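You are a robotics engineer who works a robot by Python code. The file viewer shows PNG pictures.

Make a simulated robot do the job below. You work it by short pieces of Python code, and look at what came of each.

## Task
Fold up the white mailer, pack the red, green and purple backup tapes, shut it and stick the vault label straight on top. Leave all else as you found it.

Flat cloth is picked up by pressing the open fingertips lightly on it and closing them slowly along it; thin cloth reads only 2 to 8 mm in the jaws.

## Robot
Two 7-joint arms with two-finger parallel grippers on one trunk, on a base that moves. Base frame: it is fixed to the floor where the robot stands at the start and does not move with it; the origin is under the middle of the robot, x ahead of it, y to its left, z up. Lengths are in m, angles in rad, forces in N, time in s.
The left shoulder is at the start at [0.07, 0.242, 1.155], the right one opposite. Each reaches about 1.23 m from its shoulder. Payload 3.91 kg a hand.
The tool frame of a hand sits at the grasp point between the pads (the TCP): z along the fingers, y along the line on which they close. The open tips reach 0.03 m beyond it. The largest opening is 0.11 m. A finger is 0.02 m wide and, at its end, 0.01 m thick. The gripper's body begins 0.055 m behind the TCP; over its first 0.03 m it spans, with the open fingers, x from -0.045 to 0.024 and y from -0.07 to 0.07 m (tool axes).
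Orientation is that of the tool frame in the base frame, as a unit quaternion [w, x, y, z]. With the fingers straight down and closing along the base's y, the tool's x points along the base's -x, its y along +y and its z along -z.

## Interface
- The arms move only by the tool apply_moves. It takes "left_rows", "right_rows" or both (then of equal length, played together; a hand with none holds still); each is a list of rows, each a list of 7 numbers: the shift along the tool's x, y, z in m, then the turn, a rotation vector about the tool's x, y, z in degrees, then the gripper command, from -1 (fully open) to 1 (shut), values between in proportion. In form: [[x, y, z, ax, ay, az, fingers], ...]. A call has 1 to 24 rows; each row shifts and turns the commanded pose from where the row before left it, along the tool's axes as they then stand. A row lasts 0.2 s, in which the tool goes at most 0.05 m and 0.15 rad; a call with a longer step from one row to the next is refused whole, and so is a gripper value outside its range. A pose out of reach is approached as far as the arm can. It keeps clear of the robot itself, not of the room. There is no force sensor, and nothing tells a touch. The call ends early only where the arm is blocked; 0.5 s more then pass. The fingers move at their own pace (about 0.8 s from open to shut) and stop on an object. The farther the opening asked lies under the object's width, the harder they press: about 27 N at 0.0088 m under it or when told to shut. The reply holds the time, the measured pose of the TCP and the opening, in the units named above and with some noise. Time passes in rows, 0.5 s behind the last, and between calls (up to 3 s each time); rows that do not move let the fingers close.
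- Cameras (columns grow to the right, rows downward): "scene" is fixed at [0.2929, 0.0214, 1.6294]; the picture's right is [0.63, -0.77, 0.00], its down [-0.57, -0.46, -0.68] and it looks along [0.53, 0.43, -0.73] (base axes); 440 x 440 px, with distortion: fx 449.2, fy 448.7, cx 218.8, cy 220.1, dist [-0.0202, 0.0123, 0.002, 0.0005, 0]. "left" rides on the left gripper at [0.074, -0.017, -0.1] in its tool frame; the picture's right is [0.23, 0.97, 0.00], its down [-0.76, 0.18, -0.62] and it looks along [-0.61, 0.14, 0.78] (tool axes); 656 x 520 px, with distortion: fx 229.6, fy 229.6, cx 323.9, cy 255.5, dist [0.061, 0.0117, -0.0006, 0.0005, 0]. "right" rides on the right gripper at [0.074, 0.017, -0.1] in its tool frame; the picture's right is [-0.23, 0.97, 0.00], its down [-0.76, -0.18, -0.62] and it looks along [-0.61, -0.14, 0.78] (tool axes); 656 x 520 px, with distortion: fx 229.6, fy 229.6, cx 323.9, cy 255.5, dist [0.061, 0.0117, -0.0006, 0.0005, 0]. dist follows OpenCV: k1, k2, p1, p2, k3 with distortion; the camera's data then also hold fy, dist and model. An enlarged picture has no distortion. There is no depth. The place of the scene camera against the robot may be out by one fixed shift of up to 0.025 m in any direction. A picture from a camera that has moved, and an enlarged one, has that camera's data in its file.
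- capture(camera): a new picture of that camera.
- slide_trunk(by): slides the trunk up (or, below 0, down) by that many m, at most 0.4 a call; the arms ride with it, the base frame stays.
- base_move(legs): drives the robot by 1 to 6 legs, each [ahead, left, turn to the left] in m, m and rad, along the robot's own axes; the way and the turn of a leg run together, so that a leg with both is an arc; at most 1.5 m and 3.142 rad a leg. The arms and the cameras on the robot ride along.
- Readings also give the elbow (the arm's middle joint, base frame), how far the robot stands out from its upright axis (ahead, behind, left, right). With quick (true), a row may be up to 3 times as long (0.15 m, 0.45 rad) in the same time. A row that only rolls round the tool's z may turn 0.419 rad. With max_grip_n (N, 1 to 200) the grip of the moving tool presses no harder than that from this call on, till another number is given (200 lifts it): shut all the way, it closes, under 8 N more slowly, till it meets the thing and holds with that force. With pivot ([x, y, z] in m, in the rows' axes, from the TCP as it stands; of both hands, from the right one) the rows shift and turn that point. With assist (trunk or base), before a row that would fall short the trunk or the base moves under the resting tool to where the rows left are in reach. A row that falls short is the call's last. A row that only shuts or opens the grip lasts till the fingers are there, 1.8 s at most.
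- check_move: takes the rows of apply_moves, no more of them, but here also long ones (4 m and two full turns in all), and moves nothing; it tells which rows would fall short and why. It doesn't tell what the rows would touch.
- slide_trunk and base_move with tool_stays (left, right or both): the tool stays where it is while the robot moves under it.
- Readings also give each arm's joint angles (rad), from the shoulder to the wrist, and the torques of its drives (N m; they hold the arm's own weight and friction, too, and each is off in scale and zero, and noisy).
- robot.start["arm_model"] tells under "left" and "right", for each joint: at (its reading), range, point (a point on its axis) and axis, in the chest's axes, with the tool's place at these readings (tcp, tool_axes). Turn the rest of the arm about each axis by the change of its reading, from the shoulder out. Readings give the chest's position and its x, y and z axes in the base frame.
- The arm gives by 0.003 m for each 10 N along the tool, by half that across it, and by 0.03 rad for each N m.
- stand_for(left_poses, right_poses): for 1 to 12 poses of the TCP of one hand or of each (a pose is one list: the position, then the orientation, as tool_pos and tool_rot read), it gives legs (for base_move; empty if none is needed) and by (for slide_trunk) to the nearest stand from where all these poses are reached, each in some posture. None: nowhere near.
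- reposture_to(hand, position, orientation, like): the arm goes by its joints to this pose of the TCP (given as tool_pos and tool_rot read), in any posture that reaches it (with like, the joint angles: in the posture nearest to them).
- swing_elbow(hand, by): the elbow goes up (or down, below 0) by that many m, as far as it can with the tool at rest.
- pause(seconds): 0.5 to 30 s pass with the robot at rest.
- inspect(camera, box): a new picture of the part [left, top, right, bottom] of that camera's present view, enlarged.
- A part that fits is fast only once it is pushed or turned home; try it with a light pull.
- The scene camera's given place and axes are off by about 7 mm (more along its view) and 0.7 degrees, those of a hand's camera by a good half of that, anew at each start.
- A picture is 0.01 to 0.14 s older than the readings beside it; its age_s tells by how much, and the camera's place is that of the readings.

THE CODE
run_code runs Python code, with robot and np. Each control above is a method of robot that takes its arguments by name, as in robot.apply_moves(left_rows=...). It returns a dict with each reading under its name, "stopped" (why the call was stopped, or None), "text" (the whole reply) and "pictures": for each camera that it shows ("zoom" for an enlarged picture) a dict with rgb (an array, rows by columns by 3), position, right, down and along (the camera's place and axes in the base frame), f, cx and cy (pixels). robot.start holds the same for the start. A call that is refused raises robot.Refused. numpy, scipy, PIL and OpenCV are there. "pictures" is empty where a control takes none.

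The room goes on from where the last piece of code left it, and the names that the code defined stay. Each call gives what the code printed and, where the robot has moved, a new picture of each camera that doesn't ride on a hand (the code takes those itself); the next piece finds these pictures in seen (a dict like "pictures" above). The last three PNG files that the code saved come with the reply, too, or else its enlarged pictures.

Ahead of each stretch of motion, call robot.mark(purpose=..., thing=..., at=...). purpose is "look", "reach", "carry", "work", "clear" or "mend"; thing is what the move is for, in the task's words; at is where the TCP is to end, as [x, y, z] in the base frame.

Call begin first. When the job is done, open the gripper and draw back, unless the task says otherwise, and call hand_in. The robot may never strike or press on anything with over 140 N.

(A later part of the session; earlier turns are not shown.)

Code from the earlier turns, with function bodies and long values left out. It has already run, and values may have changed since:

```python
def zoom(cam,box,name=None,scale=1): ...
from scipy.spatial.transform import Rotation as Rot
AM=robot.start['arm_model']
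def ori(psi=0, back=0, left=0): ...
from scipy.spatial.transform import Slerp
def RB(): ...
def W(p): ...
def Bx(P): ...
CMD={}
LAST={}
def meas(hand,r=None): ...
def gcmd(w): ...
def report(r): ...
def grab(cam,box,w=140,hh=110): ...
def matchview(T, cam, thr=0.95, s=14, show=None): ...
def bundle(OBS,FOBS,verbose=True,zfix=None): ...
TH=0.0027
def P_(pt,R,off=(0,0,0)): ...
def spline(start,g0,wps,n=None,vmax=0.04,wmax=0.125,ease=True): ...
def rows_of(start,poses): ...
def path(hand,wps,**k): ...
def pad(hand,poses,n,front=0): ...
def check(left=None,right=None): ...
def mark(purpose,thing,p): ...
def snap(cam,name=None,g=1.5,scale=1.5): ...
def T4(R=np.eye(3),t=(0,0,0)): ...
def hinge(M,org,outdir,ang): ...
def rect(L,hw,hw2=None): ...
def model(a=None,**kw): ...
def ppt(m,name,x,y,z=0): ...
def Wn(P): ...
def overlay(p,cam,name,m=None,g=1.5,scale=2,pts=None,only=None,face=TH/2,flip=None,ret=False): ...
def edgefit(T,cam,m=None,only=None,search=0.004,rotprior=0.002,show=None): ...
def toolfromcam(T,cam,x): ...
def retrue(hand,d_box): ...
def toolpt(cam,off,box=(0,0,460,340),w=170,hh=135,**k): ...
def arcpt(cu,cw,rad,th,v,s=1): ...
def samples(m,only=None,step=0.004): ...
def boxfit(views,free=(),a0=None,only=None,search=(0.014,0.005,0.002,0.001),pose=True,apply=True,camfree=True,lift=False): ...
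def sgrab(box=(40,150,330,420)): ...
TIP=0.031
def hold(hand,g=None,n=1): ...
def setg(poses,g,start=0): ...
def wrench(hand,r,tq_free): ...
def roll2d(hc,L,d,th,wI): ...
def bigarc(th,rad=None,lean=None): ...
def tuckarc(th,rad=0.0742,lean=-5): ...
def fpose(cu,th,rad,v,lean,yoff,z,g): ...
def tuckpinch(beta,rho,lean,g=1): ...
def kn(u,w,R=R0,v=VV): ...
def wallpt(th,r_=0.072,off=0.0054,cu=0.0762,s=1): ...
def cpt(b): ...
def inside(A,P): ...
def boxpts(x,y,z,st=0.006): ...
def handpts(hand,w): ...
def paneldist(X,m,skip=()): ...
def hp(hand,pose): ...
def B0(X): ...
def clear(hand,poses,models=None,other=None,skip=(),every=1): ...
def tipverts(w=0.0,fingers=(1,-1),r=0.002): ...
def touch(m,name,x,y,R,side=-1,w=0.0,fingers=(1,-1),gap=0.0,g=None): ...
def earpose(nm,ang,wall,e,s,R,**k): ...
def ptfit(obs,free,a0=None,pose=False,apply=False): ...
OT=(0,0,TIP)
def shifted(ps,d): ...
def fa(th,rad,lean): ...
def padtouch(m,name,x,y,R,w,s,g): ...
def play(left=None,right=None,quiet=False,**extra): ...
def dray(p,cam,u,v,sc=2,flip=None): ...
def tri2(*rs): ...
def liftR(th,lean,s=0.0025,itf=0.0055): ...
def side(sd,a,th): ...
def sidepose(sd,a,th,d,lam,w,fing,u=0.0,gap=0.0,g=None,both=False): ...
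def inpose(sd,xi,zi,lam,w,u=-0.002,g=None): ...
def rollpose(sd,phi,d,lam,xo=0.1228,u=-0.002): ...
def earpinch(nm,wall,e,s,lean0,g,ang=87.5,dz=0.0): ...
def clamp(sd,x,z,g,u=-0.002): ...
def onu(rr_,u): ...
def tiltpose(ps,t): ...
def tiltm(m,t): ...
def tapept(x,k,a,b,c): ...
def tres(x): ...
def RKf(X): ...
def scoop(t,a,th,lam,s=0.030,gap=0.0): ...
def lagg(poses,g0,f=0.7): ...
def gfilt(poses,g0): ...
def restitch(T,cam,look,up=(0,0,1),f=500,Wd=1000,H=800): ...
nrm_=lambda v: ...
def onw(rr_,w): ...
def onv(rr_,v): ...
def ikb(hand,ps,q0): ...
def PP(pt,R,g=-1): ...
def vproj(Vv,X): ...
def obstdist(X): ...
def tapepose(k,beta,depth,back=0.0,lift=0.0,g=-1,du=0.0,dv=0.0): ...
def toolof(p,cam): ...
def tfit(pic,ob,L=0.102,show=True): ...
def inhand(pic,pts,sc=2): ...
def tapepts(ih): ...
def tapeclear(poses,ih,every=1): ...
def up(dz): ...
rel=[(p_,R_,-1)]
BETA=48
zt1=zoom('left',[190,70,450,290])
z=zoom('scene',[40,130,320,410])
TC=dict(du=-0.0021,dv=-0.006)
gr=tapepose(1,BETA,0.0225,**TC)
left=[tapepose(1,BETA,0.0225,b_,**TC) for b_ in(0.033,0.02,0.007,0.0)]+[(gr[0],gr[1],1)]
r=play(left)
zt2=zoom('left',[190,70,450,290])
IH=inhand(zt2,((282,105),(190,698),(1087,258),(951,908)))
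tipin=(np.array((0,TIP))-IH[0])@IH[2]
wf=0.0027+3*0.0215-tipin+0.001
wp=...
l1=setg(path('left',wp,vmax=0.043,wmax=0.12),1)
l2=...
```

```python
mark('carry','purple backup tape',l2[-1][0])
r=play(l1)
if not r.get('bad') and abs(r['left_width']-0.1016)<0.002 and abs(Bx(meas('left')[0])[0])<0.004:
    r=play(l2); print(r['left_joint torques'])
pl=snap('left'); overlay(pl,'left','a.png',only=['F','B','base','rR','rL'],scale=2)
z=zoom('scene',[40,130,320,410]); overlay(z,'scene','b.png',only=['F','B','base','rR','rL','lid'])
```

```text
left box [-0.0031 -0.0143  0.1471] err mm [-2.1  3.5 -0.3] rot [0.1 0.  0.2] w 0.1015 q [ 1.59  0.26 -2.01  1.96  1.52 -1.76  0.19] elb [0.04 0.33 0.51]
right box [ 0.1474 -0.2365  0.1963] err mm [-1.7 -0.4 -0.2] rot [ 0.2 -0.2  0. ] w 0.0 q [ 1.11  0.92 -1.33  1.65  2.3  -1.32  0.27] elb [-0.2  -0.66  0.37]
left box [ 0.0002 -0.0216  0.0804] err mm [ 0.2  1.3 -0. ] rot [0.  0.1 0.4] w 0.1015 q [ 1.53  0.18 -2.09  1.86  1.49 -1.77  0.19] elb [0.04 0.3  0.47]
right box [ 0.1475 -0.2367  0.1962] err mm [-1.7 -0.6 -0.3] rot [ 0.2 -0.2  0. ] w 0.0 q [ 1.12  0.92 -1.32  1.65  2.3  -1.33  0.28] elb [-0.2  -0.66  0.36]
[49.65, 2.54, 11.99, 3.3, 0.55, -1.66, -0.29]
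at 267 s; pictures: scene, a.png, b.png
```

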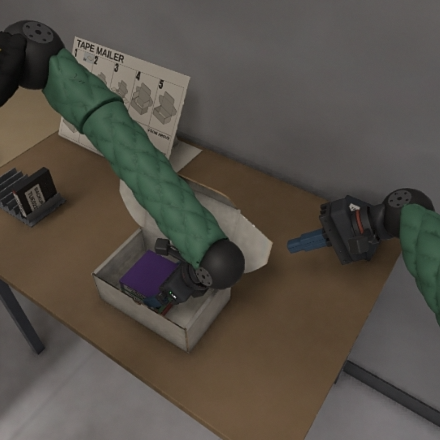

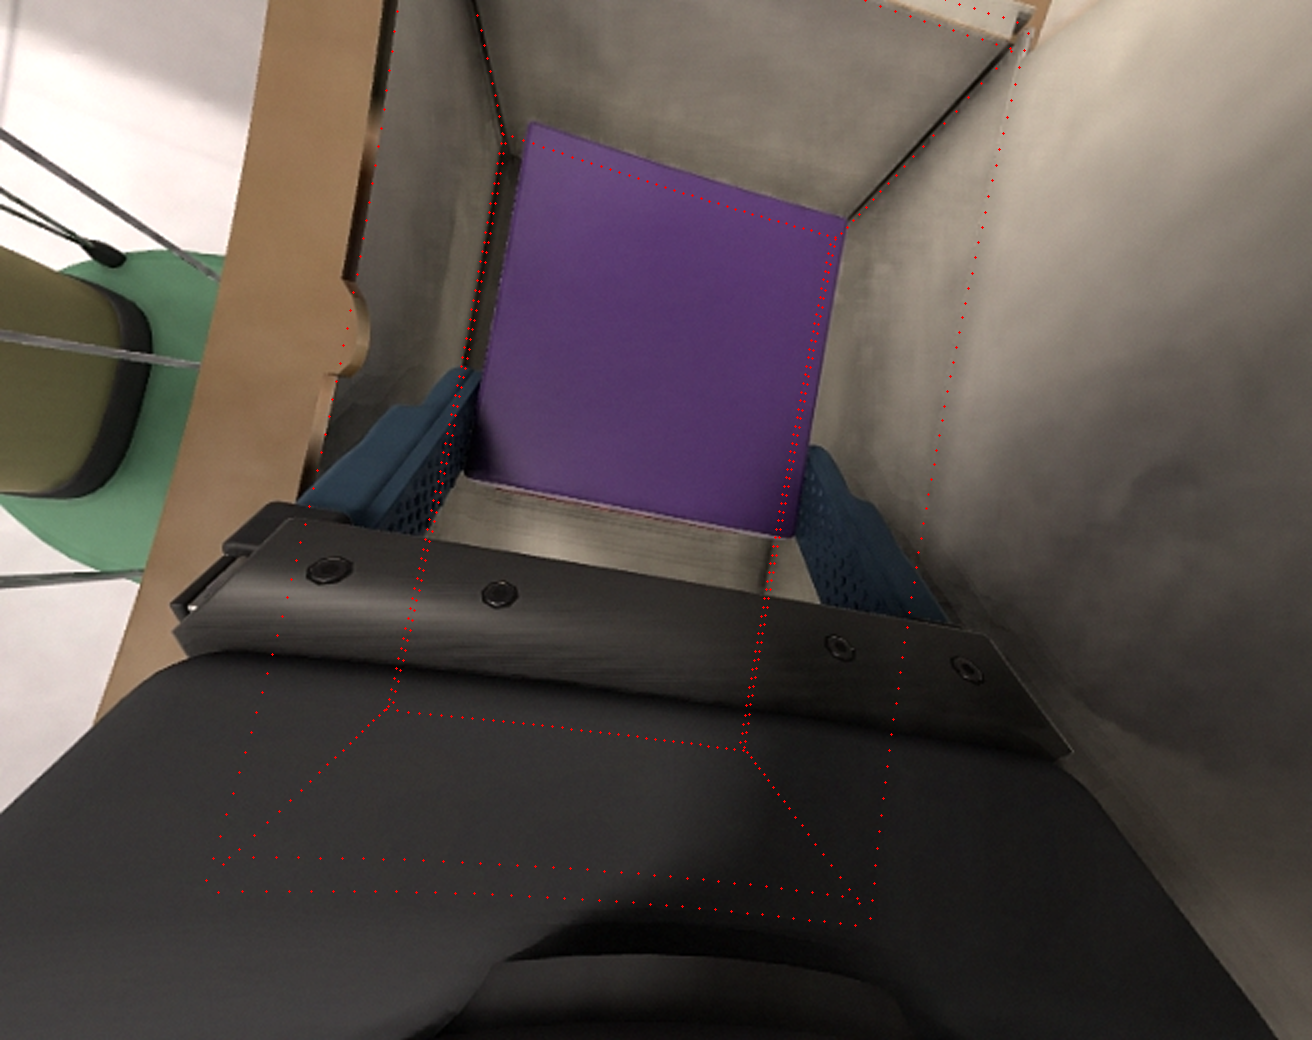

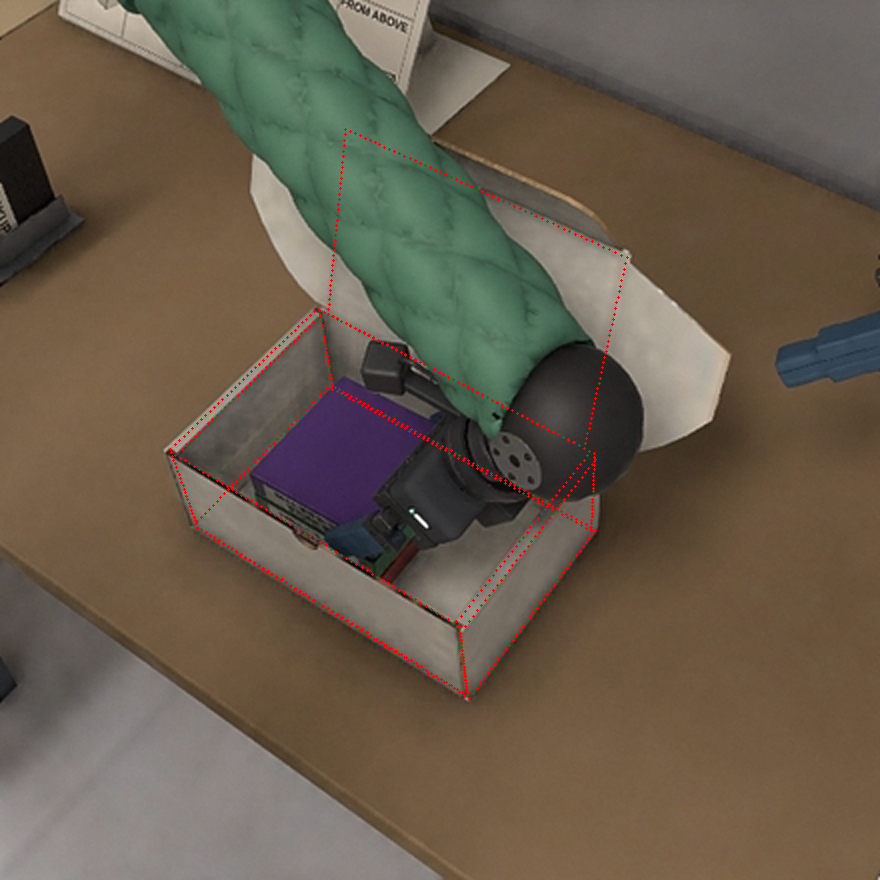

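```python
def aim(z,xh):
    z=nrm_(np.array(z,float)); x=np.array(xh,float); x=nrm_(x-z*(x@z)); return np.stack([x,np.cross(z,x),z],1)
def Rflap(s,gam=47,p=15,cam='front'):
    g,p_=np.radians(gam),np.radians(p); z=(np.sin(g)*np.cos(p_),-s*np.cos(g)*np.cos(p_),-np.sin(p_)); fr=np.array((-np.cos(g),-s*np.sin(g),0))
    return aim(z,{'front':fr,'back':-fr,'top':(0,0,1),'under':(0,0,-1)}[cam])
r=LAST['r']; CH=np.array(r['chest position']); CA=np.array(r['chest axes']).T
print(AM['left']['range'],AM['right']['range'])
for hand,s in(('left',1),('right',-1)):
  for cam in('front','back','top','under'):
    for p in(15,25):
        R=Rflap(s,47,p,cam); q=np.array(r[hand+'_joint angles']); out=[]
        wps=[PP((0.0,0.0,0.13),ori(-90,0,-30),1)] if s==1 else []
        wps+=[PP((0.145,s*0.185,0.183),R,1),PP((0.03,s*0.118,0.19),R,1),PP((-0.03,s*0.118,0.11),R,1)]
        ps=spline(CMD[hand],1,wps,vmax=0.04); mm=9; 
        for x_ in ps:
            q,e,mg,el=ikb(hand,x_,q); mm=min(mm,mg); out.append(e)
        print(hand,cam,p,len(ps),'rot',round(np.degrees(Rot.from_matrix(CMD[hand][1].T@ps[-1][1]).magnitude())),'err',max(out),'margin',mm,q,el)
```

```text
[[-1.15192, 2.96706], [-0.40143, 2.56563], [-2.56563, 2.56563], [0.03491, 2.51327], [-2.86234, 2.86234], [-2.00713, 2.00713], [-3.00197, 3.00197]] [[-1.15192, 2.96706], [-0.40143, 2.56563], [-2.56563, 2.56563], [0.03491, 2.51327], [-2.86234, 2.86234], [-2.00713, 2.00713], [-3.00197, 3.00197]]
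left front 15 37 rot 171 err 0.0 margin 0.11 [-0.33  0.59 -0.24  2.36  0.73 -0.53  1.32] [-0.6   0.54  0.08]
left front 25 37 rot 166 err 0.0 margin 0.08 [-0.27  0.57 -0.23  2.41  0.65 -0.79  1.41] [-0.57  0.52  0.06]
left back 15 26 rot 104 err 0.0 margin 0.11 [ 0.02  1.03 -0.76  2.36 -0.26 -0.38 -0.57] [-0.45  0.69  0.22]
left back 25 25 rot 96 err 0.0 margin 0.08 [ 0.16  1.07 -0.85  2.41  0.06 -0.56 -0.78] [-0.41  0.7   0.24]
left top 15 33 rot 135 err 0.0 margin 0.11 [ 0.45  1.16 -1.27  2.36 -0.67 -0.49 -1.61] [-0.36  0.71  0.3 ]
left top 25 32 rot 134 err 0.0 margin 0.08 [ 0.69  1.17 -1.45  2.41 -0.28 -0.59 -1.86] [-0.32  0.72  0.33]
left under 15 29 rot 121 err 0.0 margin 0.11 [-0.08  0.97 -0.64  2.36 -0.07 -0.36  0.77] [-0.48  0.67  0.19]
left under 25 27 rot 112 err 0.0 margin 0.08 [ 0.09  1.04 -0.78  2.41  0.12 -0.56  0.7 ] [-0.43  0.69  0.23]
right front 15 19 rot 70 err 0.0 margin 0.13 [-0.24  0.58 -0.33  2.35  0.7  -0.57  1.33] [-0.59 -0.53  0.06]
right front 25 19 rot 68 err 0.0 margin 0.1 [-0.19  0.56 -0.33  2.39  0.62 -0.82  1.43] [-0.57 -0.52  0.05]
right back 15 35 rot 165 err 0.0 margin 0.13 [ 0.1   0.97 -0.82  2.35 -0.08 -0.4  -0.77] [-0.46 -0.68  0.19]
right back 25 34 rot 159 err 0.0 margin 0.1 [ 0.23  1.   -0.9   2.39  0.17 -0.59 -0.92] [-0.43 -0.69  0.2 ]
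right top 15 28 rot 122 err 0.0 margin 0.13 [-0.34  0.03 -0.    2.35  0.92 -1.02  2.32] [-0.65 -0.26 -0.01]
right top 25 28 rot 125 err 0.0 margin 0.1 [-0.29 -0.02  0.    2.39  0.73 -1.23  2.42] [-0.63 -0.23 -0.02]
right under 15 23 rot 95 err 0.0 margin 0.13 [-0.01  0.9  -0.67  2.35  0.14 -0.4   0.52] [-0.5  -0.66  0.15]
right under 25 22 rot 89 err 0.0 margin 0.1 [ 0.15  0.95 -0.8   2.39  0.25 -0.61  0.54] [-0.45 -0.68  0.18]
at 267 s; pictures: none, as the robot has not moved
```

```python
CH0=CH.copy()
def runik(hand,wps,dz=0,dx=0,start=None,q=None):
    global CH
    CH=CH0+np.array([0,0,dz])+dx*CA[:,0]; q=np.array(LAST['r'][hand+'_joint angles']) if q is None else q; st=start or CMD[hand]
    for w_ in wps:
        mm=9;ee=0
        for x_ in spline(st,1,[w_],vmax=0.04): q,e,mg,el=ikb(hand,x_,q); mm=min(mm,mg); ee=max(ee,e)
        print('  ',hand,np.round(Bx(w_[0]),2),'err',ee,'margin',mm,q,el); st=w_
    CH=CH0.copy()
for dz,dx in((0.14,0),(0,-0.16)):
    print('dz',dz,'dx',dx)
    RL=Rflap(1,47,15,'back'); RR=Rflap(-1,47,15,'front')
    runik('left',[PP((0,0,0.19),ori(-90,0,-40),1),PP((0.145,0.185,0.183),RL,1),PP((0.03,0.118,0.19),RL,1),PP((-0.03,0.118,0.11),RL,1),PP((-0.09,0.03,0.2),Rflap(1,50,45,'back'),1),PP((-0.07,0.03,0.11),Rflap(1,55,40,'back'),1),PP((-0.05,0.0,0.1),Rflap(1,50,60,'back'),1)],dz,dx)
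    runik('right',[PP((0.145,-0.185,0.183),RR,1),PP((0.03,-0.118,0.19),RR,1),PP((-0.03,-0.118,0.11),RR,1),PP((0.34,-0.28,0.07),Rflap(-1,90,12,'front'),1),PP((-0.03,0,0.105),Rflap(-1,90,15,'front'),1)],dz,dx)
```

```text
dz 0.14 dx 0
   left [-0.   -0.02  0.21] err 0 margin 0.28 [ 1.56  0.17 -2.14  1.85  1.5  -1.71  0.17] [0.05 0.28 0.63]
   left [0.12 0.21 0.19] err 0 margin 0.31 [ 0.3   0.98 -0.86  1.96  0.1  -0.1  -0.79] [-0.36  0.67  0.36]
   left [0.01 0.14 0.2 ] err 0 margin 0.34 [ 0.06  0.93 -0.75  2.18 -0.13 -0.27 -0.73] [-0.43  0.65  0.32]
   left [-0.05  0.14  0.12] err 0 margin 0.34 [-0.14  0.85 -0.69  2.11 -0.48 -0.16 -0.55] [-0.51  0.63  0.29]
   left [-0.11  0.04  0.22] err 0 margin 0.07 [ 0.29  0.82 -1.06  2.45  0.18 -1.14 -0.88] [-0.35  0.61  0.29]
   left [-0.09  0.04  0.13] err 0 margin 0.12 [ 0.12  0.76 -1.    2.28 -0.05 -0.93 -0.83] [-0.41  0.58  0.25]
   left [-0.06  0.01  0.13] err 0 margin 0.24 [ 0.47  0.69 -1.21  2.21  0.36 -1.25 -0.9 ] [-0.28  0.55  0.27]
   right [ 0.12 -0.21  0.19] err 0 margin 0.56 [ 0.05  0.62 -0.39  1.94  1.15 -0.47  0.99] [-0.46 -0.55  0.2 ]
   right [ 0.01 -0.14  0.2 ] err 0 margin 0.35 [-0.14  0.58 -0.41  2.16  0.79 -0.47  1.23] [-0.55 -0.53  0.19]
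   right [-0.05 -0.14  0.12] err 0 margin 0.36 [-0.23  0.65 -0.51  2.1   0.75 -0.25  1.22] [-0.59 -0.56  0.21]
   right [ 0.31 -0.28  0.08] err 0 margin 0.42 [ 0.18  0.05 -0.04  1.45  0.06 -0.26  1.56] [-0.38 -0.28  0.13]
   right [-0.06  0.    0.11] err 0 margin 0.28 [-0.46 -0.11 -0.45  2.04 -1.03 -0.46  2.34] [-0.72 -0.16  0.16]
dz 0 dx -0.16
   left [-0.   -0.02  0.21] err 0 margin 0.25 [ 1.75  0.17 -2.1   1.62  1.63 -1.75 -0.17] [-0.12  0.28  0.6 ]
   left [0.12 0.21 0.19] err 0 margin 0.27 [ 0.87  0.98 -1.18  1.8   0.8  -0.15 -1.2 ] [-0.38  0.66  0.32]
   left [0.01 0.14 0.2 ] err 0 margin 0.43 [ 0.54  0.93 -0.88  2.08  0.45 -0.38 -1.01] [-0.44  0.65  0.24]
   left [-0.05  0.14  0.12] err 0 margin 0.42 [ 0.33  0.92 -0.83  2.1   0.22 -0.32 -0.92] [-0.5   0.65  0.2 ]
   left [-0.11  0.04  0.22] err 0 margin 0.19 [ 0.88  0.84 -1.19  2.32  0.62 -1.15 -0.81] [-0.33  0.61  0.28]
   left [-0.09  0.04  0.13] err 0 margin 0.22 [ 0.63  0.78 -1.1   2.22  0.35 -1.04 -0.81] [-0.39  0.59  0.2 ]
   left [-0.06  0.01  0.13] err 0 margin 0.31 [ 0.98  0.7  -1.35  2.08  0.77 -1.21 -0.87] [-0.28  0.55  0.28]
   right [ 0.12 -0.21  0.19] err 0 margin 0.37 [ 0.43  0.55 -0.42  1.77  1.16 -0.67  1.11] [-0.45 -0.52  0.1 ]
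   right [ 0.01 -0.14  0.2 ] err 0 margin 0.46 [ 0.24  0.5  -0.38  2.05  0.87 -0.74  1.33] [-0.53 -0.49  0.05]
   right [-0.05 -0.14  0.12] err 0 margin 0.44 [ 0.07  0.52 -0.38  2.08  0.87 -0.61  1.24] [-0.61 -0.5   0.04]
   right [ 0.31 -0.28  0.08] err 0 margin 0.45 [ 0.51  0.08 -0.09  1.25  0.03 -0.39  1.65] [-0.37 -0.29  0.06]
   right [-0.06  0.    0.11] err 0 margin 0.38 [-0.04 -0.03 -0.52  2.05 -0.67 -0.85  2.13] [-0.66 -0.21 -0.03]
at 267 s; pictures: none, as the robot has not moved
```

```python
p_,R_=CMD['left']
clear('left',[(p_+np.array([0,0,dz]),R_,-1) for dz in np.arange(0,0.161,0.02)])
print(ppt(model(),'tuck',0.08,0,0))
GAM,PIT=47,14
RF={1:Rflap(1,GAM,PIT,'back'),-1:Rflap(-1,GAM,PIT,'front')}
DN={1:'dL',-1:'dR'}; HN={1:'left',-1:'right'}
def mod(th,ph,**k): return model(B=90,lid=th,dL=ph,dR=ph,**k)
def edgepose(s,th,ph,q0=0.106,ell=0.031,gap=0.0):
    "finger's side on the flap's outer edge, ell from the tip"
    R=RF[s]; sg=-1 if s==1 else 1; m=mod(th,ph)
    X=ppt(m,DN[s],0.0794,-s*q0,-TH/2); c=np.array((sg*0.011,0,TIP-ell)); nrm=sg*R[:,0]
    O=X-R@c; E=np.array([ppt(m,DN[s],0.0794,-s*q,z) for q in np.linspace(0.0655,0.1144,30) for z in(-TH/2,TH/2)]); L=(E-O)@R; ok=np.abs(L[:,1])<0.0145
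    pen=(0.011-sg*L[ok,0]).max(); O=O-nrm*(pen+gap)
    return (W(O),RB()@R,1)
def tipon(s,ps,th,ph):
    "fingertip corners in flap coordinates (e,q,distance off the outer face)"
    V,r_=tipverts(0.0); X=Bx(V@ps[1].T+ps[0]); M=mod(th,ph)[DN[s]][0]; L=(X-M[:3,3])@M[:3,:3]; i=np.argmax(L[:,2]); return np.round([L[i,0],-s*L[i,1],-L[i,2]-TH/2-r_],4)
for th,ph in((-17,0),(-8,10),(-4,25),(-2,40),(0,45),(0,50),(0,55)):
    for s in(1,-1):
        ps=edgepose(s,th,ph); print(th,ph,s,np.round(Bx(ps[0]+ps[1]@np.array(OT)),4),tipon(s,ps,th,ph))
```

```text
0 [ 0.    -0.023  0.08 ] low 50 other 105 disp 287 |  f+:B7 f-:F6 body:lid14
1 [ 0.    -0.023  0.1  ] low 70 other 111 disp 293 |  f+:B7 f-:F6
2 [ 0.    -0.023  0.12 ] low 90 other 118 disp 300 |  f+:B11 f-:F11
3 [ 0.    -0.023  0.14 ] low 110 other 119 disp 307 |  f+:lid17
4 [ 0.    -0.023  0.16 ] low 130 other 123 disp 314 | 
5 [ 0.    -0.023  0.18 ] low 150 other 130 disp 323 | 
6 [ 0.    -0.023  0.2  ] low 170 other 140 disp 332 |  body:tuck11
7 [ 0.    -0.023  0.22 ] low 190 other 151 disp 342 |  body:tuck11
8 [ 0.    -0.023  0.24 ] low 210 other 160 card 353 |  f+:tuck9 body:tuck11
[0.0787 0.     0.299 ]
-17 0 1 [0.1391 0.1778 0.1837] [0.0623 0.1141 0.0219]
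-17 0 -1 [ 0.1391 -0.1778  0.1837] [0.0623 0.1141 0.0219]
-8 10 1 [0.1087 0.1761 0.1895] [0.0604 0.0944 0.0186]
-8 10 -1 [ 0.1087 -0.1761  0.1895] [0.0604 0.0944 0.0186]
-4 25 1 [0.0811 0.17   0.1907] [0.056  0.0928 0.0119]
-4 25 -1 [ 0.0811 -0.17    0.1907] [0.056  0.0928 0.0119]
-2 40 1 [0.0596 0.159  0.1904] [0.0535 0.092  0.0048]
-2 40 -1 [ 0.0596 -0.159   0.1904] [0.0535 0.092  0.0048]
0 45 1 [0.0505 0.1542 0.1888] [0.0533 0.0912 0.0019]
0 45 -1 [ 0.0505 -0.1542  0.1888] [0.0533 0.0912 0.0019]
0 50 1 [0.0457 0.1492 0.1888] [ 0.0492  0.1067 -0.0006]
0 50 -1 [ 0.0457 -0.1492  0.1888] [ 0.0492  0.1067 -0.0006]
0 55 1 [0.0414 0.1438 0.1888] [ 0.0492  0.1067 -0.0032]
0 55 -1 [ 0.0414 -0.1438  0.1888] [ 0.0492  0.1067 -0.0032]
at 267 s; pictures: none, as the robot has not moved
```

```python
p_,R_=CMD['left']; dn=p_-np.array([0,0,0.0012])
r=play([(dn,R_,1),(dn,R_,-1)]); print(r['left_joint torques'])
if r['left_width']>0.108 and not r.get('bad'):
    mark('clear','purple backup tape',dn+np.array([0,0,0.15]))
    r=robot.slide_trunk(by=0.15,tool_stays='right'); LAST['r']=r; print(r['text'])
    CMD['left']=(dn+np.array([0,0,0.15]),R_); report(r)
z=zoom('scene',[40,130,320,410]); overlay(z,'scene','b.png',only=['F','B','base','rR','rL','lid'])
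pl=snap('left'); overlay(pl,'left','a.png',only=['F','B','base','rR','rL','lid','dL'],scale=2)
```

```text
left box [ 0.0002 -0.0212  0.0781] err mm [ 0.2  1.7 -1.1] rot [0.1 0.1 0.3] w 0.1101 q [ 1.52  0.18 -2.09  1.86  1.49 -1.77  0.19] elb [0.04 0.3  0.47]
right box [ 0.1474 -0.2367  0.1963] err mm [-1.8 -0.6 -0.2] rot [ 0.2 -0.2  0. ] w 0.0 q [ 1.12  0.92 -1.32  1.65  2.3  -1.33  0.28] elb [-0.2  -0.66  0.36]
[48.41, 2.09, 11.66, 3.14, 0.54, -1.35, -0.31]
clock: 270.5
left_tool_pos: [0.6414, 0.4479, 1.0259]
left_tool_rot: [-0.256, 0.626, 0.7, 0.228]
left_width: 0.1101
left_joint angles: [1.522, 0.185, -2.089, 1.861, 1.484, -1.768, 0.192]
left_joint torques: [49.34, 2.93, 12.1, 3.54, 0.54, -1.3, -0.33]
left_elbow: [0.6521, 0.7709, 1.4216]
right_tool_pos: [0.8129, 0.2497, 0.9933]
right_tool_rot: [-0.191, -0.135, 0.864, 0.445]
right_width: 0.0
right_joint angles: [0.974, 0.841, -1.365, 1.485, 2.246, -1.278, 0.098]
right_joint torques: [44.86, 13.2, 17.37, 1.75, 1.13, 0.0, 0.39]
right_elbow: [0.508, -0.1788, 1.2548]
trunk travel left (down, up): [-0.91, 0.03]
robot x, y, heading: [0.0692, 0.4102, 0.074]
stands out: [0.864, 0.27, 0.389, 0.715]
chest position: [0.0829, 0.4104, 1.4644]
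chest axes: [[0.9971, 0.0756, -0.0101], [-0.0756, 0.9971, 0.0031], [0.0103, -0.0023, 0.9999]]
left box [-0.0003 -0.0221  0.2267] err mm [-0.3  0.8 -2.5] rot [0.1 0.1 0.3] w 0.1101 q [ 1.52  0.18 -2.09  1.86  1.48 -1.77  0.19] elb [0.04 0.3  0.62]
right box [ 0.1492 -0.2374  0.1941] err mm [-0.  -1.3 -2.4] rot [ 0.2 -0.2  0. ] w 0.0 q [ 0.97  0.84 -1.36  1.48  2.25 -1.28  0.1 ] elb [-0.2  -0.63  0.46]
at 270 s; pictures: scene, b.png, a.png
```

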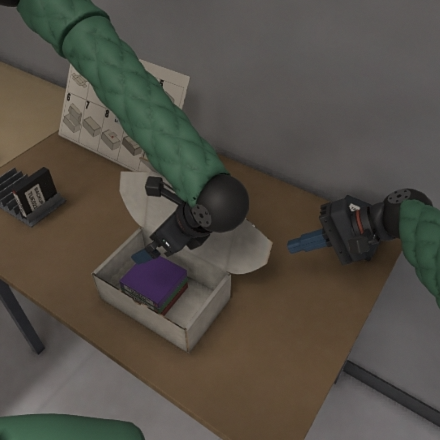

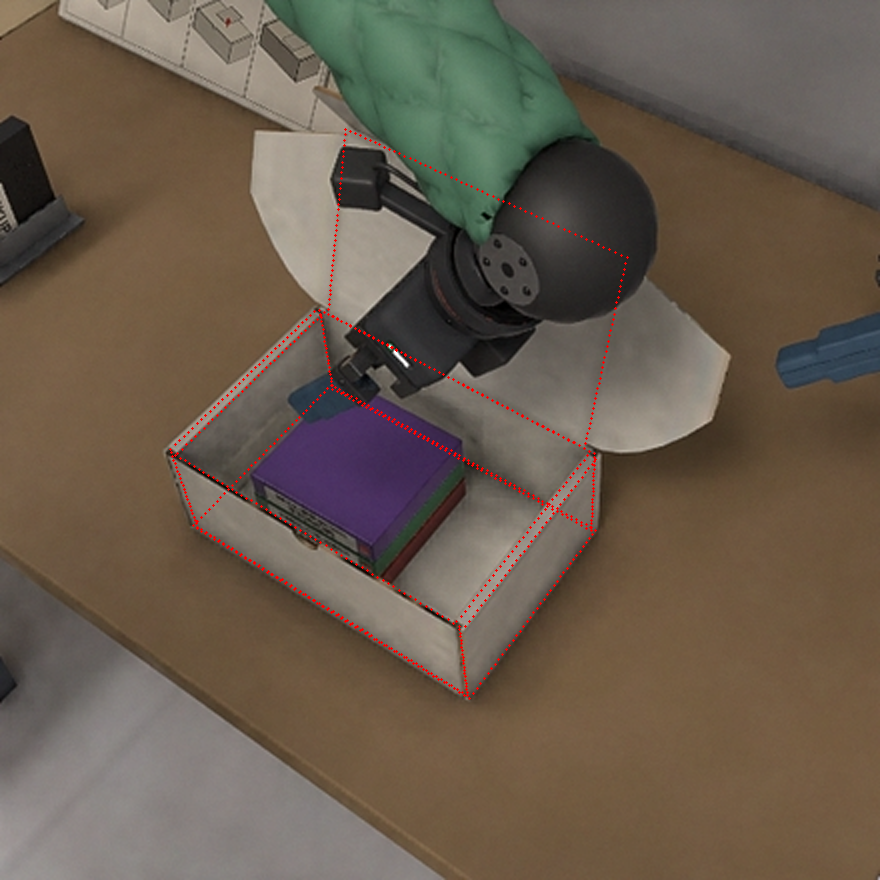

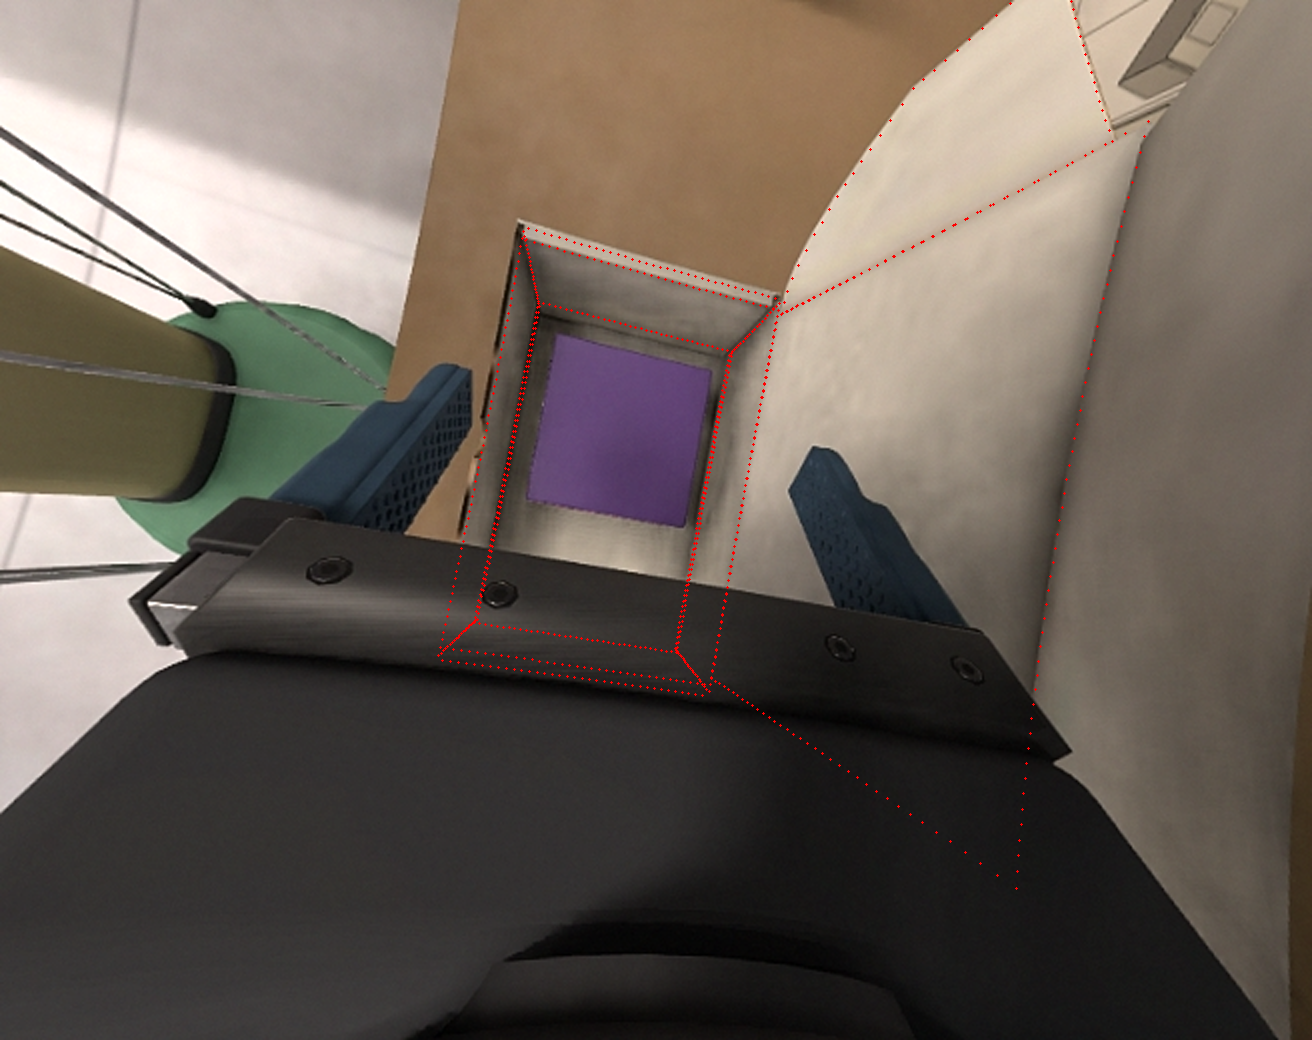

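```python
r=LAST['r']; CH=np.array(r['chest position']); CA=np.array(r['chest axes']).T; CH0=CH.copy()
TH0=-17.6
preL=edgepose(1,TH0,0,gap=0.010); preR=edgepose(-1,TH0,0,gap=0.010)
def tipof(ps): return Bx(ps[0]+ps[1]@np.array(OT))
print(tipof(preL),tipof(preR))
def Rmix(Ra,Rb,f): return Slerp([0,1],Rot.from_matrix([Ra,Rb]))([f]).as_matrix()[0]
Ra=RB().T@CMD['left'][1]
wp=[PP((0.003,0.11,0.203),Rmix(Ra,RF[1],0.33),0.2),PP((0.045,0.215,0.196),Rmix(Ra,RF[1],0.68),1),PP((0.112,0.224,0.19),Rmix(Ra,RF[1],0.92),1),preL]
left=path('left',wp,vmax=0.04,wmax=0.125); left=[(p,R,1 if i>=1 else g) for i,(p,R,g) in enumerate(left)]
Rb=RB().T@CMD['right'][1]
right=spline(CMD['right'],1,[PP((0.147,-0.200,0.182),Rmix(Rb,RF[-1],0.6),1),preR],n=len(left))
print(len(left),len(right)); clear('left',[(p,R,max(-1,min(1,-1+0.5*(i-1)))) for i,(p,R,g) in enumerate(left)],other=right); clear('right',right,other=left,every=2); check(left,right)
```

```text
[0.147  0.1851 0.1834] [ 0.147  -0.1851  0.1834]
18 18
0 [-0.001 -0.017  0.229] low 197 other 163 card 348 |  f+:tuck17 body:tuck14
1 [-0.005  0.002  0.229] low 194 other 184 card 341 | 
2 [-0.009  0.026  0.229] low 191 other 210 card 342 | 
3 [-0.012  0.05   0.229] low 190 other 235 card 342 | 
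4 [-0.012  0.073  0.229] low 191 other 260 card 342 | 
5 [-0.011  0.096  0.229] low 195 other 284 tape0 330 | 
6 [-0.008  0.12   0.229] low 195 other 309 tape0 309 | 
7 [-0.004  0.146  0.227] low 194 other 335 tape0 286 | 
8 [0.002 0.171 0.225] low 192 other 361 tape0 252 | 
9 [0.009 0.195 0.222] low 190 other 386 tape0 220 | 
10 [0.017 0.213 0.218] low 188 other 399 tape0 191 | 
11 [0.024 0.225 0.215] low 187 other 405 tape0 168 | 
12 [0.037 0.233 0.212] low 185 other 406 tape0 146 | 
13 [0.055 0.24  0.208] low 175 other 404 tape0 126 | 
14 [0.076 0.242 0.204] low 164 other 400 tape0 108 | 
15 [0.099 0.237 0.198] low 152 other 388 tape0 94 |  f+:dL20
16 [0.118 0.214 0.193] low 142 other 361 tape0 96 |  f+:dL12 f-:dL13
17 [0.125 0.206 0.191] low 139 other 352 tape0 100 |  f+:dL9 f-:dL11
0 [ 0.149 -0.236  0.196] low 165 other 163 disp 161 | 
2 [ 0.147 -0.235  0.196] low 164 other 210 disp 169 | 
4 [ 0.145 -0.234  0.196] low 162 other 260 disp 178 | 
6 [ 0.143 -0.232  0.195] low 159 other 309 disp 187 | 
8 [ 0.14  -0.229  0.195] low 156 other 361 disp 197 | 
10 [ 0.137 -0.226  0.194] low 152 other 399 disp 197 | 
12 [ 0.133 -0.221  0.193] low 148 other 406 disp 197 | 
14 [ 0.129 -0.214  0.192] low 143 other 400 disp 199 |  f+:dR17 f-:dR19
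16 [ 0.126 -0.207  0.191] low 139 other 361 disp 200 |  f+:dR10 f-:dR12
17 [ 0.125 -0.206  0.191] low 139 other 352 disp 201 |  f+:dR9 f-:dR11
every row is in reach
at 270 s; pictures: scene
```

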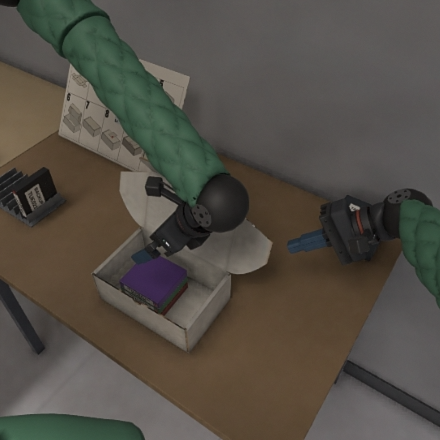

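```python
left=setg(left,1)
mark('reach','dust flaps of the white mailer',preL[0])
r=play(left,right); print(r['left_joint torques'],r['right_joint torques'])
TQF={h:np.array(r[h+'_joint torques']) for h in('left','right')}
pl=snap('left'); overlay(pl,'left','a.png',only=['F','B','rL','oL','lid','dL','tuck'],scale=2)
pr=snap('right'); overlay(pr,'right','b.png',only=['F','B','rR','oR','lid','dR','tuck'],scale=2)
z=zoom('scene',[40,110,330,400]); overlay(z,'scene','c.png',only=['F','B','dL','dR','rR','rL','lid'])
```

```text
left box [0.1225 0.2071 0.1896] err mm [-2.6  1.5 -1.3] rot [0.3 0.2 0.1] w 0.0 q [ 0.97  1.08 -1.73  1.95 -1.19 -0.4   0.73] elb [-0.25  0.7   0.5 ]
right box [ 0.1243 -0.2054  0.191 ] err mm [-0.7  0.2  0.1] rot [-0.1  0.  -0.1] w 0.0 q [ 0.54  0.99 -1.16  1.92  2.3   0.13  0.2 ] elb [-0.34 -0.68  0.39]
[32.1, 18.94, 10.61, 8.67, 0.08, -1.34, -0.36] [29.05, 22.13, 14.47, 5.4, 0.37, 0.15, 0.32]
at 275 s; pictures: scene, a.png, b.png, c.png
```

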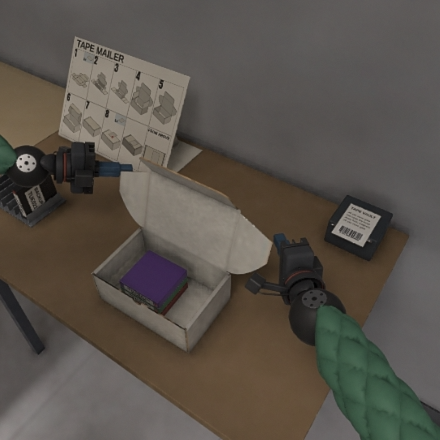

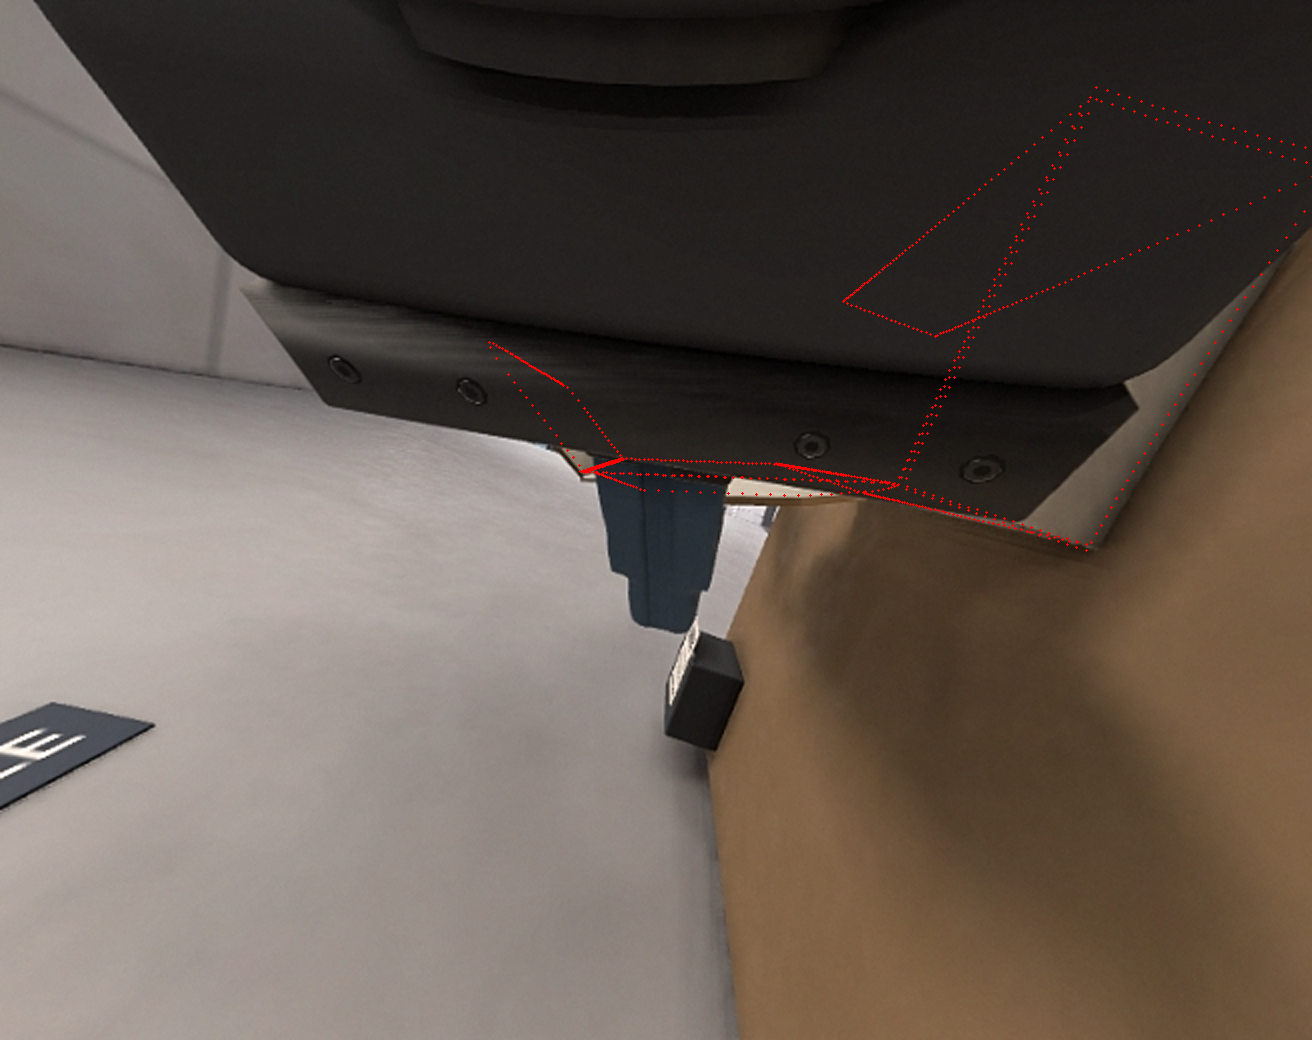

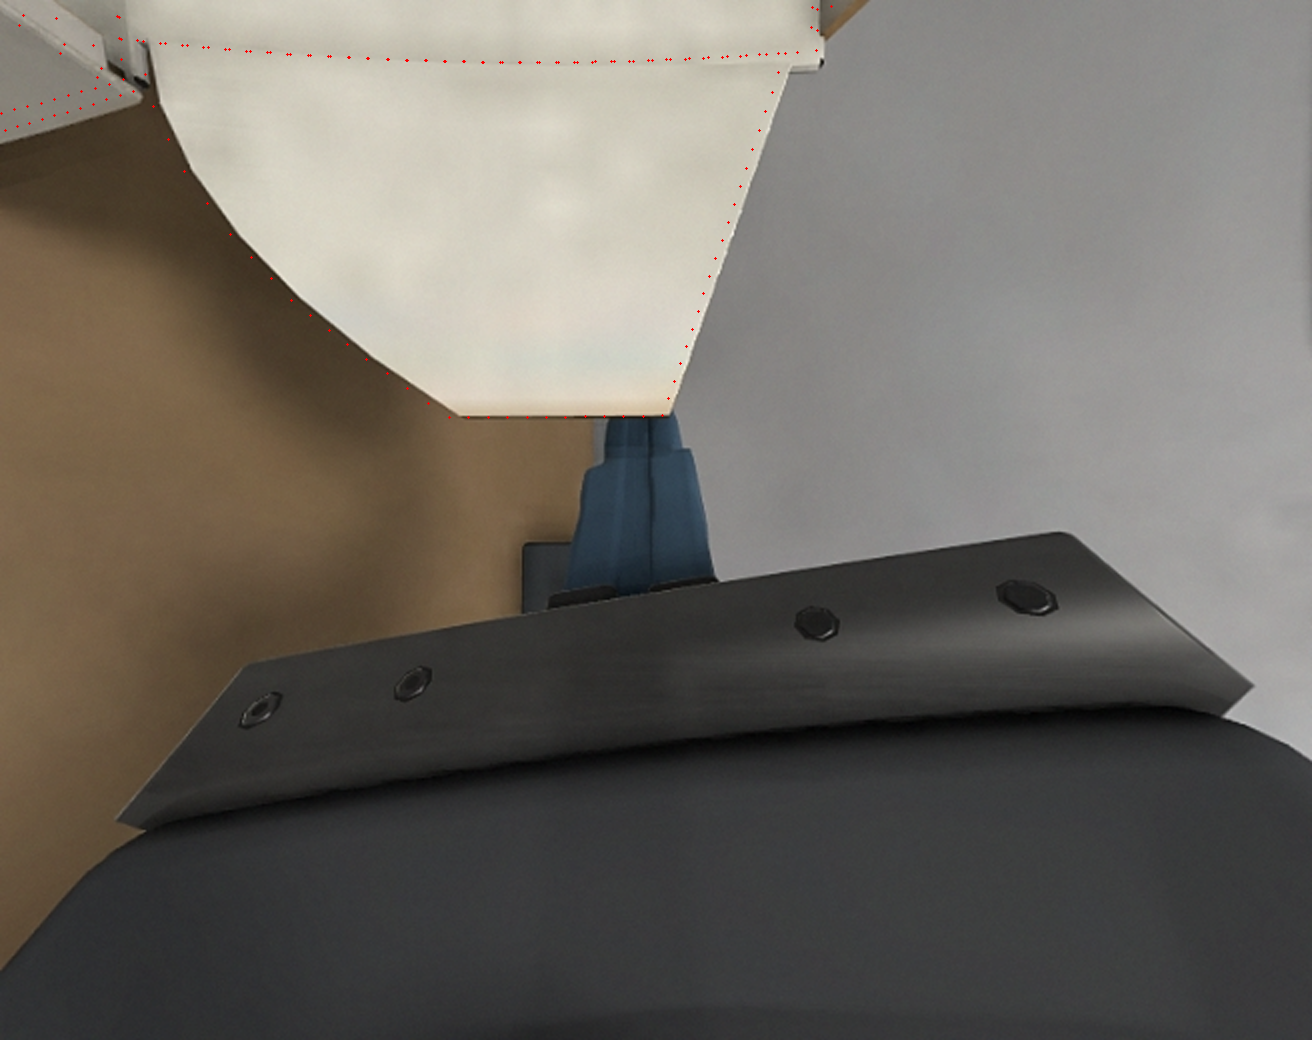

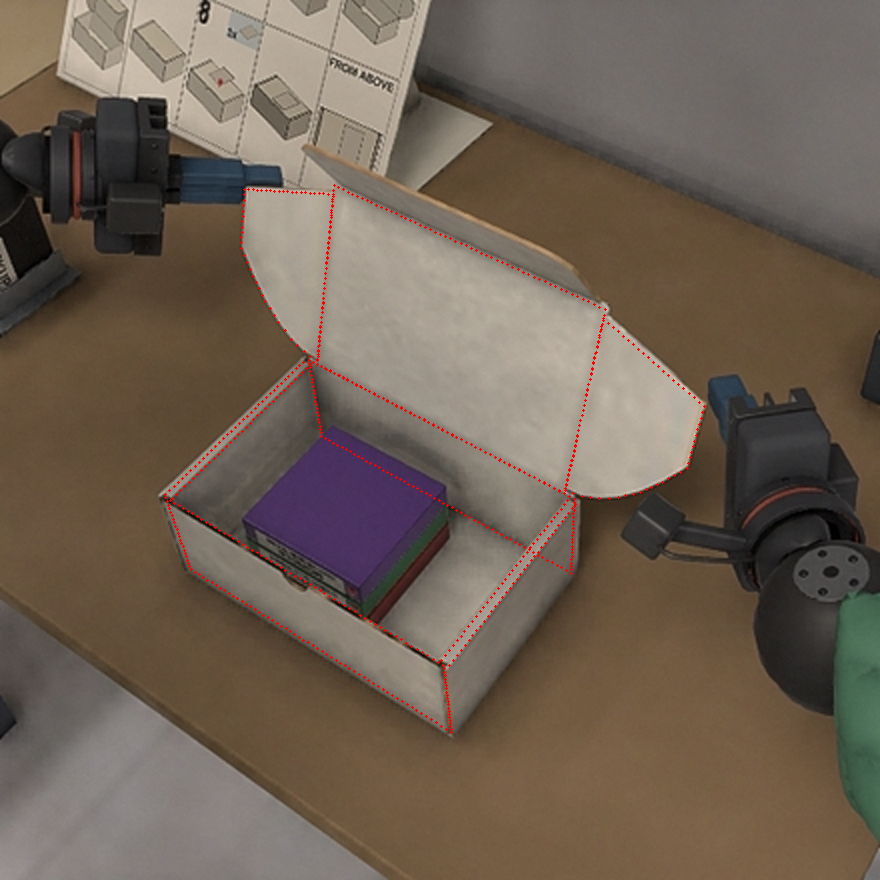

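```python
zs_disp=zoom('scene',[318,188,400,270]); overlay(zs_disp,'scene','a.png',only=[],scale=2,g=1.5)
zl_disp=zoom('left',[275,135,335,215]); overlay(zl_disp,'left','b.png',only=[],scale=2,g=1.5)
VT={}
for s in(1,-1):
    ps=edgepose(s,0,50); V,r_=tipverts(0.0); X=Bx(V@ps[1].T+ps[0]); M=mod(0,50)[DN[s]][0]; L=(X-M[:3,3])@M[:3,:3]; i=np.argmax(L[:,2]); VT[s]=(V[i],L[i,0],-s*L[i,1])
print(VT)
def tippose(s,th,ph,gap=0.0,e=None,q=None):
    v,e1,q1=VT[s]; return (*P_(ppt(mod(th,ph),DN[s],e or e1,-s*(q or q1),-TH/2-0.002-gap),RF[s],v),1)
SEQ1=[(TH0,0),(-15,3),(-12,8),(-9,15),(-6,24),(-3,35),(-1,46)]; SEQ2=[(0,57),(0.5,68),(1,79),(2,88),(2.5,94),(3,97)]
PS={s:[edgepose(s,TH0,0,gap=0.005)]+[edgepose(s,*a) for a in SEQ1]+[tippose(s,*a) for a in SEQ2] for s in(1,-1)}
ms=[mod(TH0,0)]+[mod(*a) for a in SEQ1+SEQ2]
clear('left',PS[1],ms,other=PS[-1]); clear('right',PS[-1],ms,other=PS[1]); 
SEQ3=[(th,97) for th in(7,13,20,27,34,41,46,49,50)]
PS3={s:[tippose(s,*a) for a in SEQ3] for s in(1,-1)}; ms3=[mod(*a) for a in SEQ3]
clear('left',PS3[1],ms3,other=PS3[-1],skip=('dL',)); clear('right',PS3[-1],ms3,other=PS3[1],skip=('dR',))
check(PS[1]+PS3[1],PS[-1]+PS3[-1])
```

```text
{1: (array([-0.008,  0.008,  0.029]), np.float64(0.04921025620941889), np.float64(0.10674663083781757)), -1: (array([0.008, 0.008, 0.029]), np.float64(0.049210256209418934), np.float64(0.10674663083781757))}
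0 [0.122 0.202 0.191] low 139 other 344 tape0 102 |  f+:dL5 f-:dL7
1 [0.118 0.198 0.191] low 139 other 337 tape0 105 |  f+:dL1 f-:dL3
2 [0.109 0.198 0.193] low 141 other 337 tape0 106 |  f+:dL1 f-:dL2
3 [0.097 0.197 0.196] low 144 other 335 tape0 109 |  f+:dL1 f-:dL2
4 [0.082 0.195 0.198] low 146 other 331 tape0 112 |  f+:dL1 f-:dL2
5 [0.064 0.191 0.199] low 147 other 323 tape0 116 |  f+:dL1 f-:dL2
6 [0.045 0.184 0.198] low 146 other 308 tape0 122 |  f+:dL0 f-:dL1
7 [0.029 0.174 0.197] low 145 other 288 tape0 130 |  f+:dL0 f-:dL0
8 [0.02  0.166 0.196] low 144 other 272 tape0 137 |  f+:dL0 f-:dL0
9 [0.014 0.158 0.196] low 144 other 256 tape0 144 |  f+:dL0 f-:dL0
10 [0.01  0.149 0.195] low 143 other 238 tape0 151 |  f+:dL0 f-:dL0
11 [0.007 0.141 0.194] low 142 other 223 tape0 158 |  f+:dL0 f-:dL0
12 [0.006 0.136 0.194] low 142 other 212 tape0 162 |  f+:dL0 f-:dL1
13 [0.005 0.133 0.194] low 141 other 207 tape0 164 |  f+:dL0 f-:dL1
0 [ 0.122 -0.202  0.191] low 139 other 344 disp 204 |  f+:dR5 f-:dR7
1 [ 0.118 -0.198  0.191] low 139 other 337 disp 208 |  f+:dR1 f-:dR3
2 [ 0.109 -0.198  0.193] low 141 other 337 disp 216 |  f+:dR1 f-:dR2
3 [ 0.097 -0.197  0.196] low 144 other 335 disp 228 |  f+:dR1 f-:dR2
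4 [ 0.082 -0.195  0.198] low 146 other 331 disp 242 |  f+:dR1 f-:dR2
5 [ 0.064 -0.191  0.199] low 147 other 323 disp 259 |  f+:dR1 f-:dR2
6 [ 0.045 -0.184  0.198] low 146 other 308 disp 277 |  f+:dR0 f-:dR1
7 [ 0.029 -0.174  0.197] low 145 other 288 disp 292 |  f+:dR0 f-:dR0
8 [ 0.02  -0.166  0.196] low 144 other 272 disp 302 |  f+:dR0 f-:dR0
9 [ 0.014 -0.158  0.196] low 144 other 256 disp 309 |  f+:dR0 f-:dR0
10 [ 0.01  -0.149  0.195] low 143 other 238 disp 315 |  f+:dR0 f-:dR0
11 [ 0.007 -0.141  0.194] low 142 other 223 disp 319 |  f+:dR0 f-:dR0
12 [ 0.006 -0.136  0.194] low 142 other 212 disp 322 |  f+:dR0 f-:dR1
13 [ 0.005 -0.133  0.194] low 141 other 207 disp 323 |  f+:dR0 f-:dR1
0 [-0.002  0.133  0.189] low 137 other 207 tape0 163 | 
1 [-0.012  0.133  0.182] low 130 other 207 tape0 161 | 
2 [-0.023  0.133  0.173] low 121 other 207 tape0 160 | 
3 [-0.033  0.133  0.162] low 110 other 207 tape0 159 | 
4 [-0.041  0.133  0.15 ] low 98 other 207 tape0 159 | 
5 [-0.048  0.133  0.138] low 86 other 207 tape0 159 | 
6 [-0.051  0.133  0.128] low 76 other 207 tape0 160 |  f-:rL19
7 [-0.053  0.133  0.122] low 70 other 207 tape0 159 |  f-:rL13
8 [-0.054  0.133  0.12 ] low 68 other 207 tape0 159 |  f-:rL11
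0 [-0.002 -0.133  0.189] low 137 other 207 disp 328 | 
1 [-0.012 -0.133  0.182] low 130 other 207 disp 335 | 
2 [-0.023 -0.133  0.173] low 121 other 207 disp 342 | 
3 [-0.033 -0.133  0.162] low 110 other 207 disp 348 | 
4 [-0.041 -0.133  0.15 ] low 98 other 207 disp 354 | 
5 [-0.048 -0.133  0.138] low 86 other 207 disp 358 | 
6 [-0.051 -0.133  0.128] low 76 other 207 disp 360 |  f-:rR19
7 [-0.053 -0.133  0.122] low 70 other 207 disp 361 |  f-:rR13
8 [-0.054 -0.133  0.12 ] low 68 other 207 disp 361 |  f-:rR11
every row is in reach
at 275 s; pictures: scene, a.png, b.png
```

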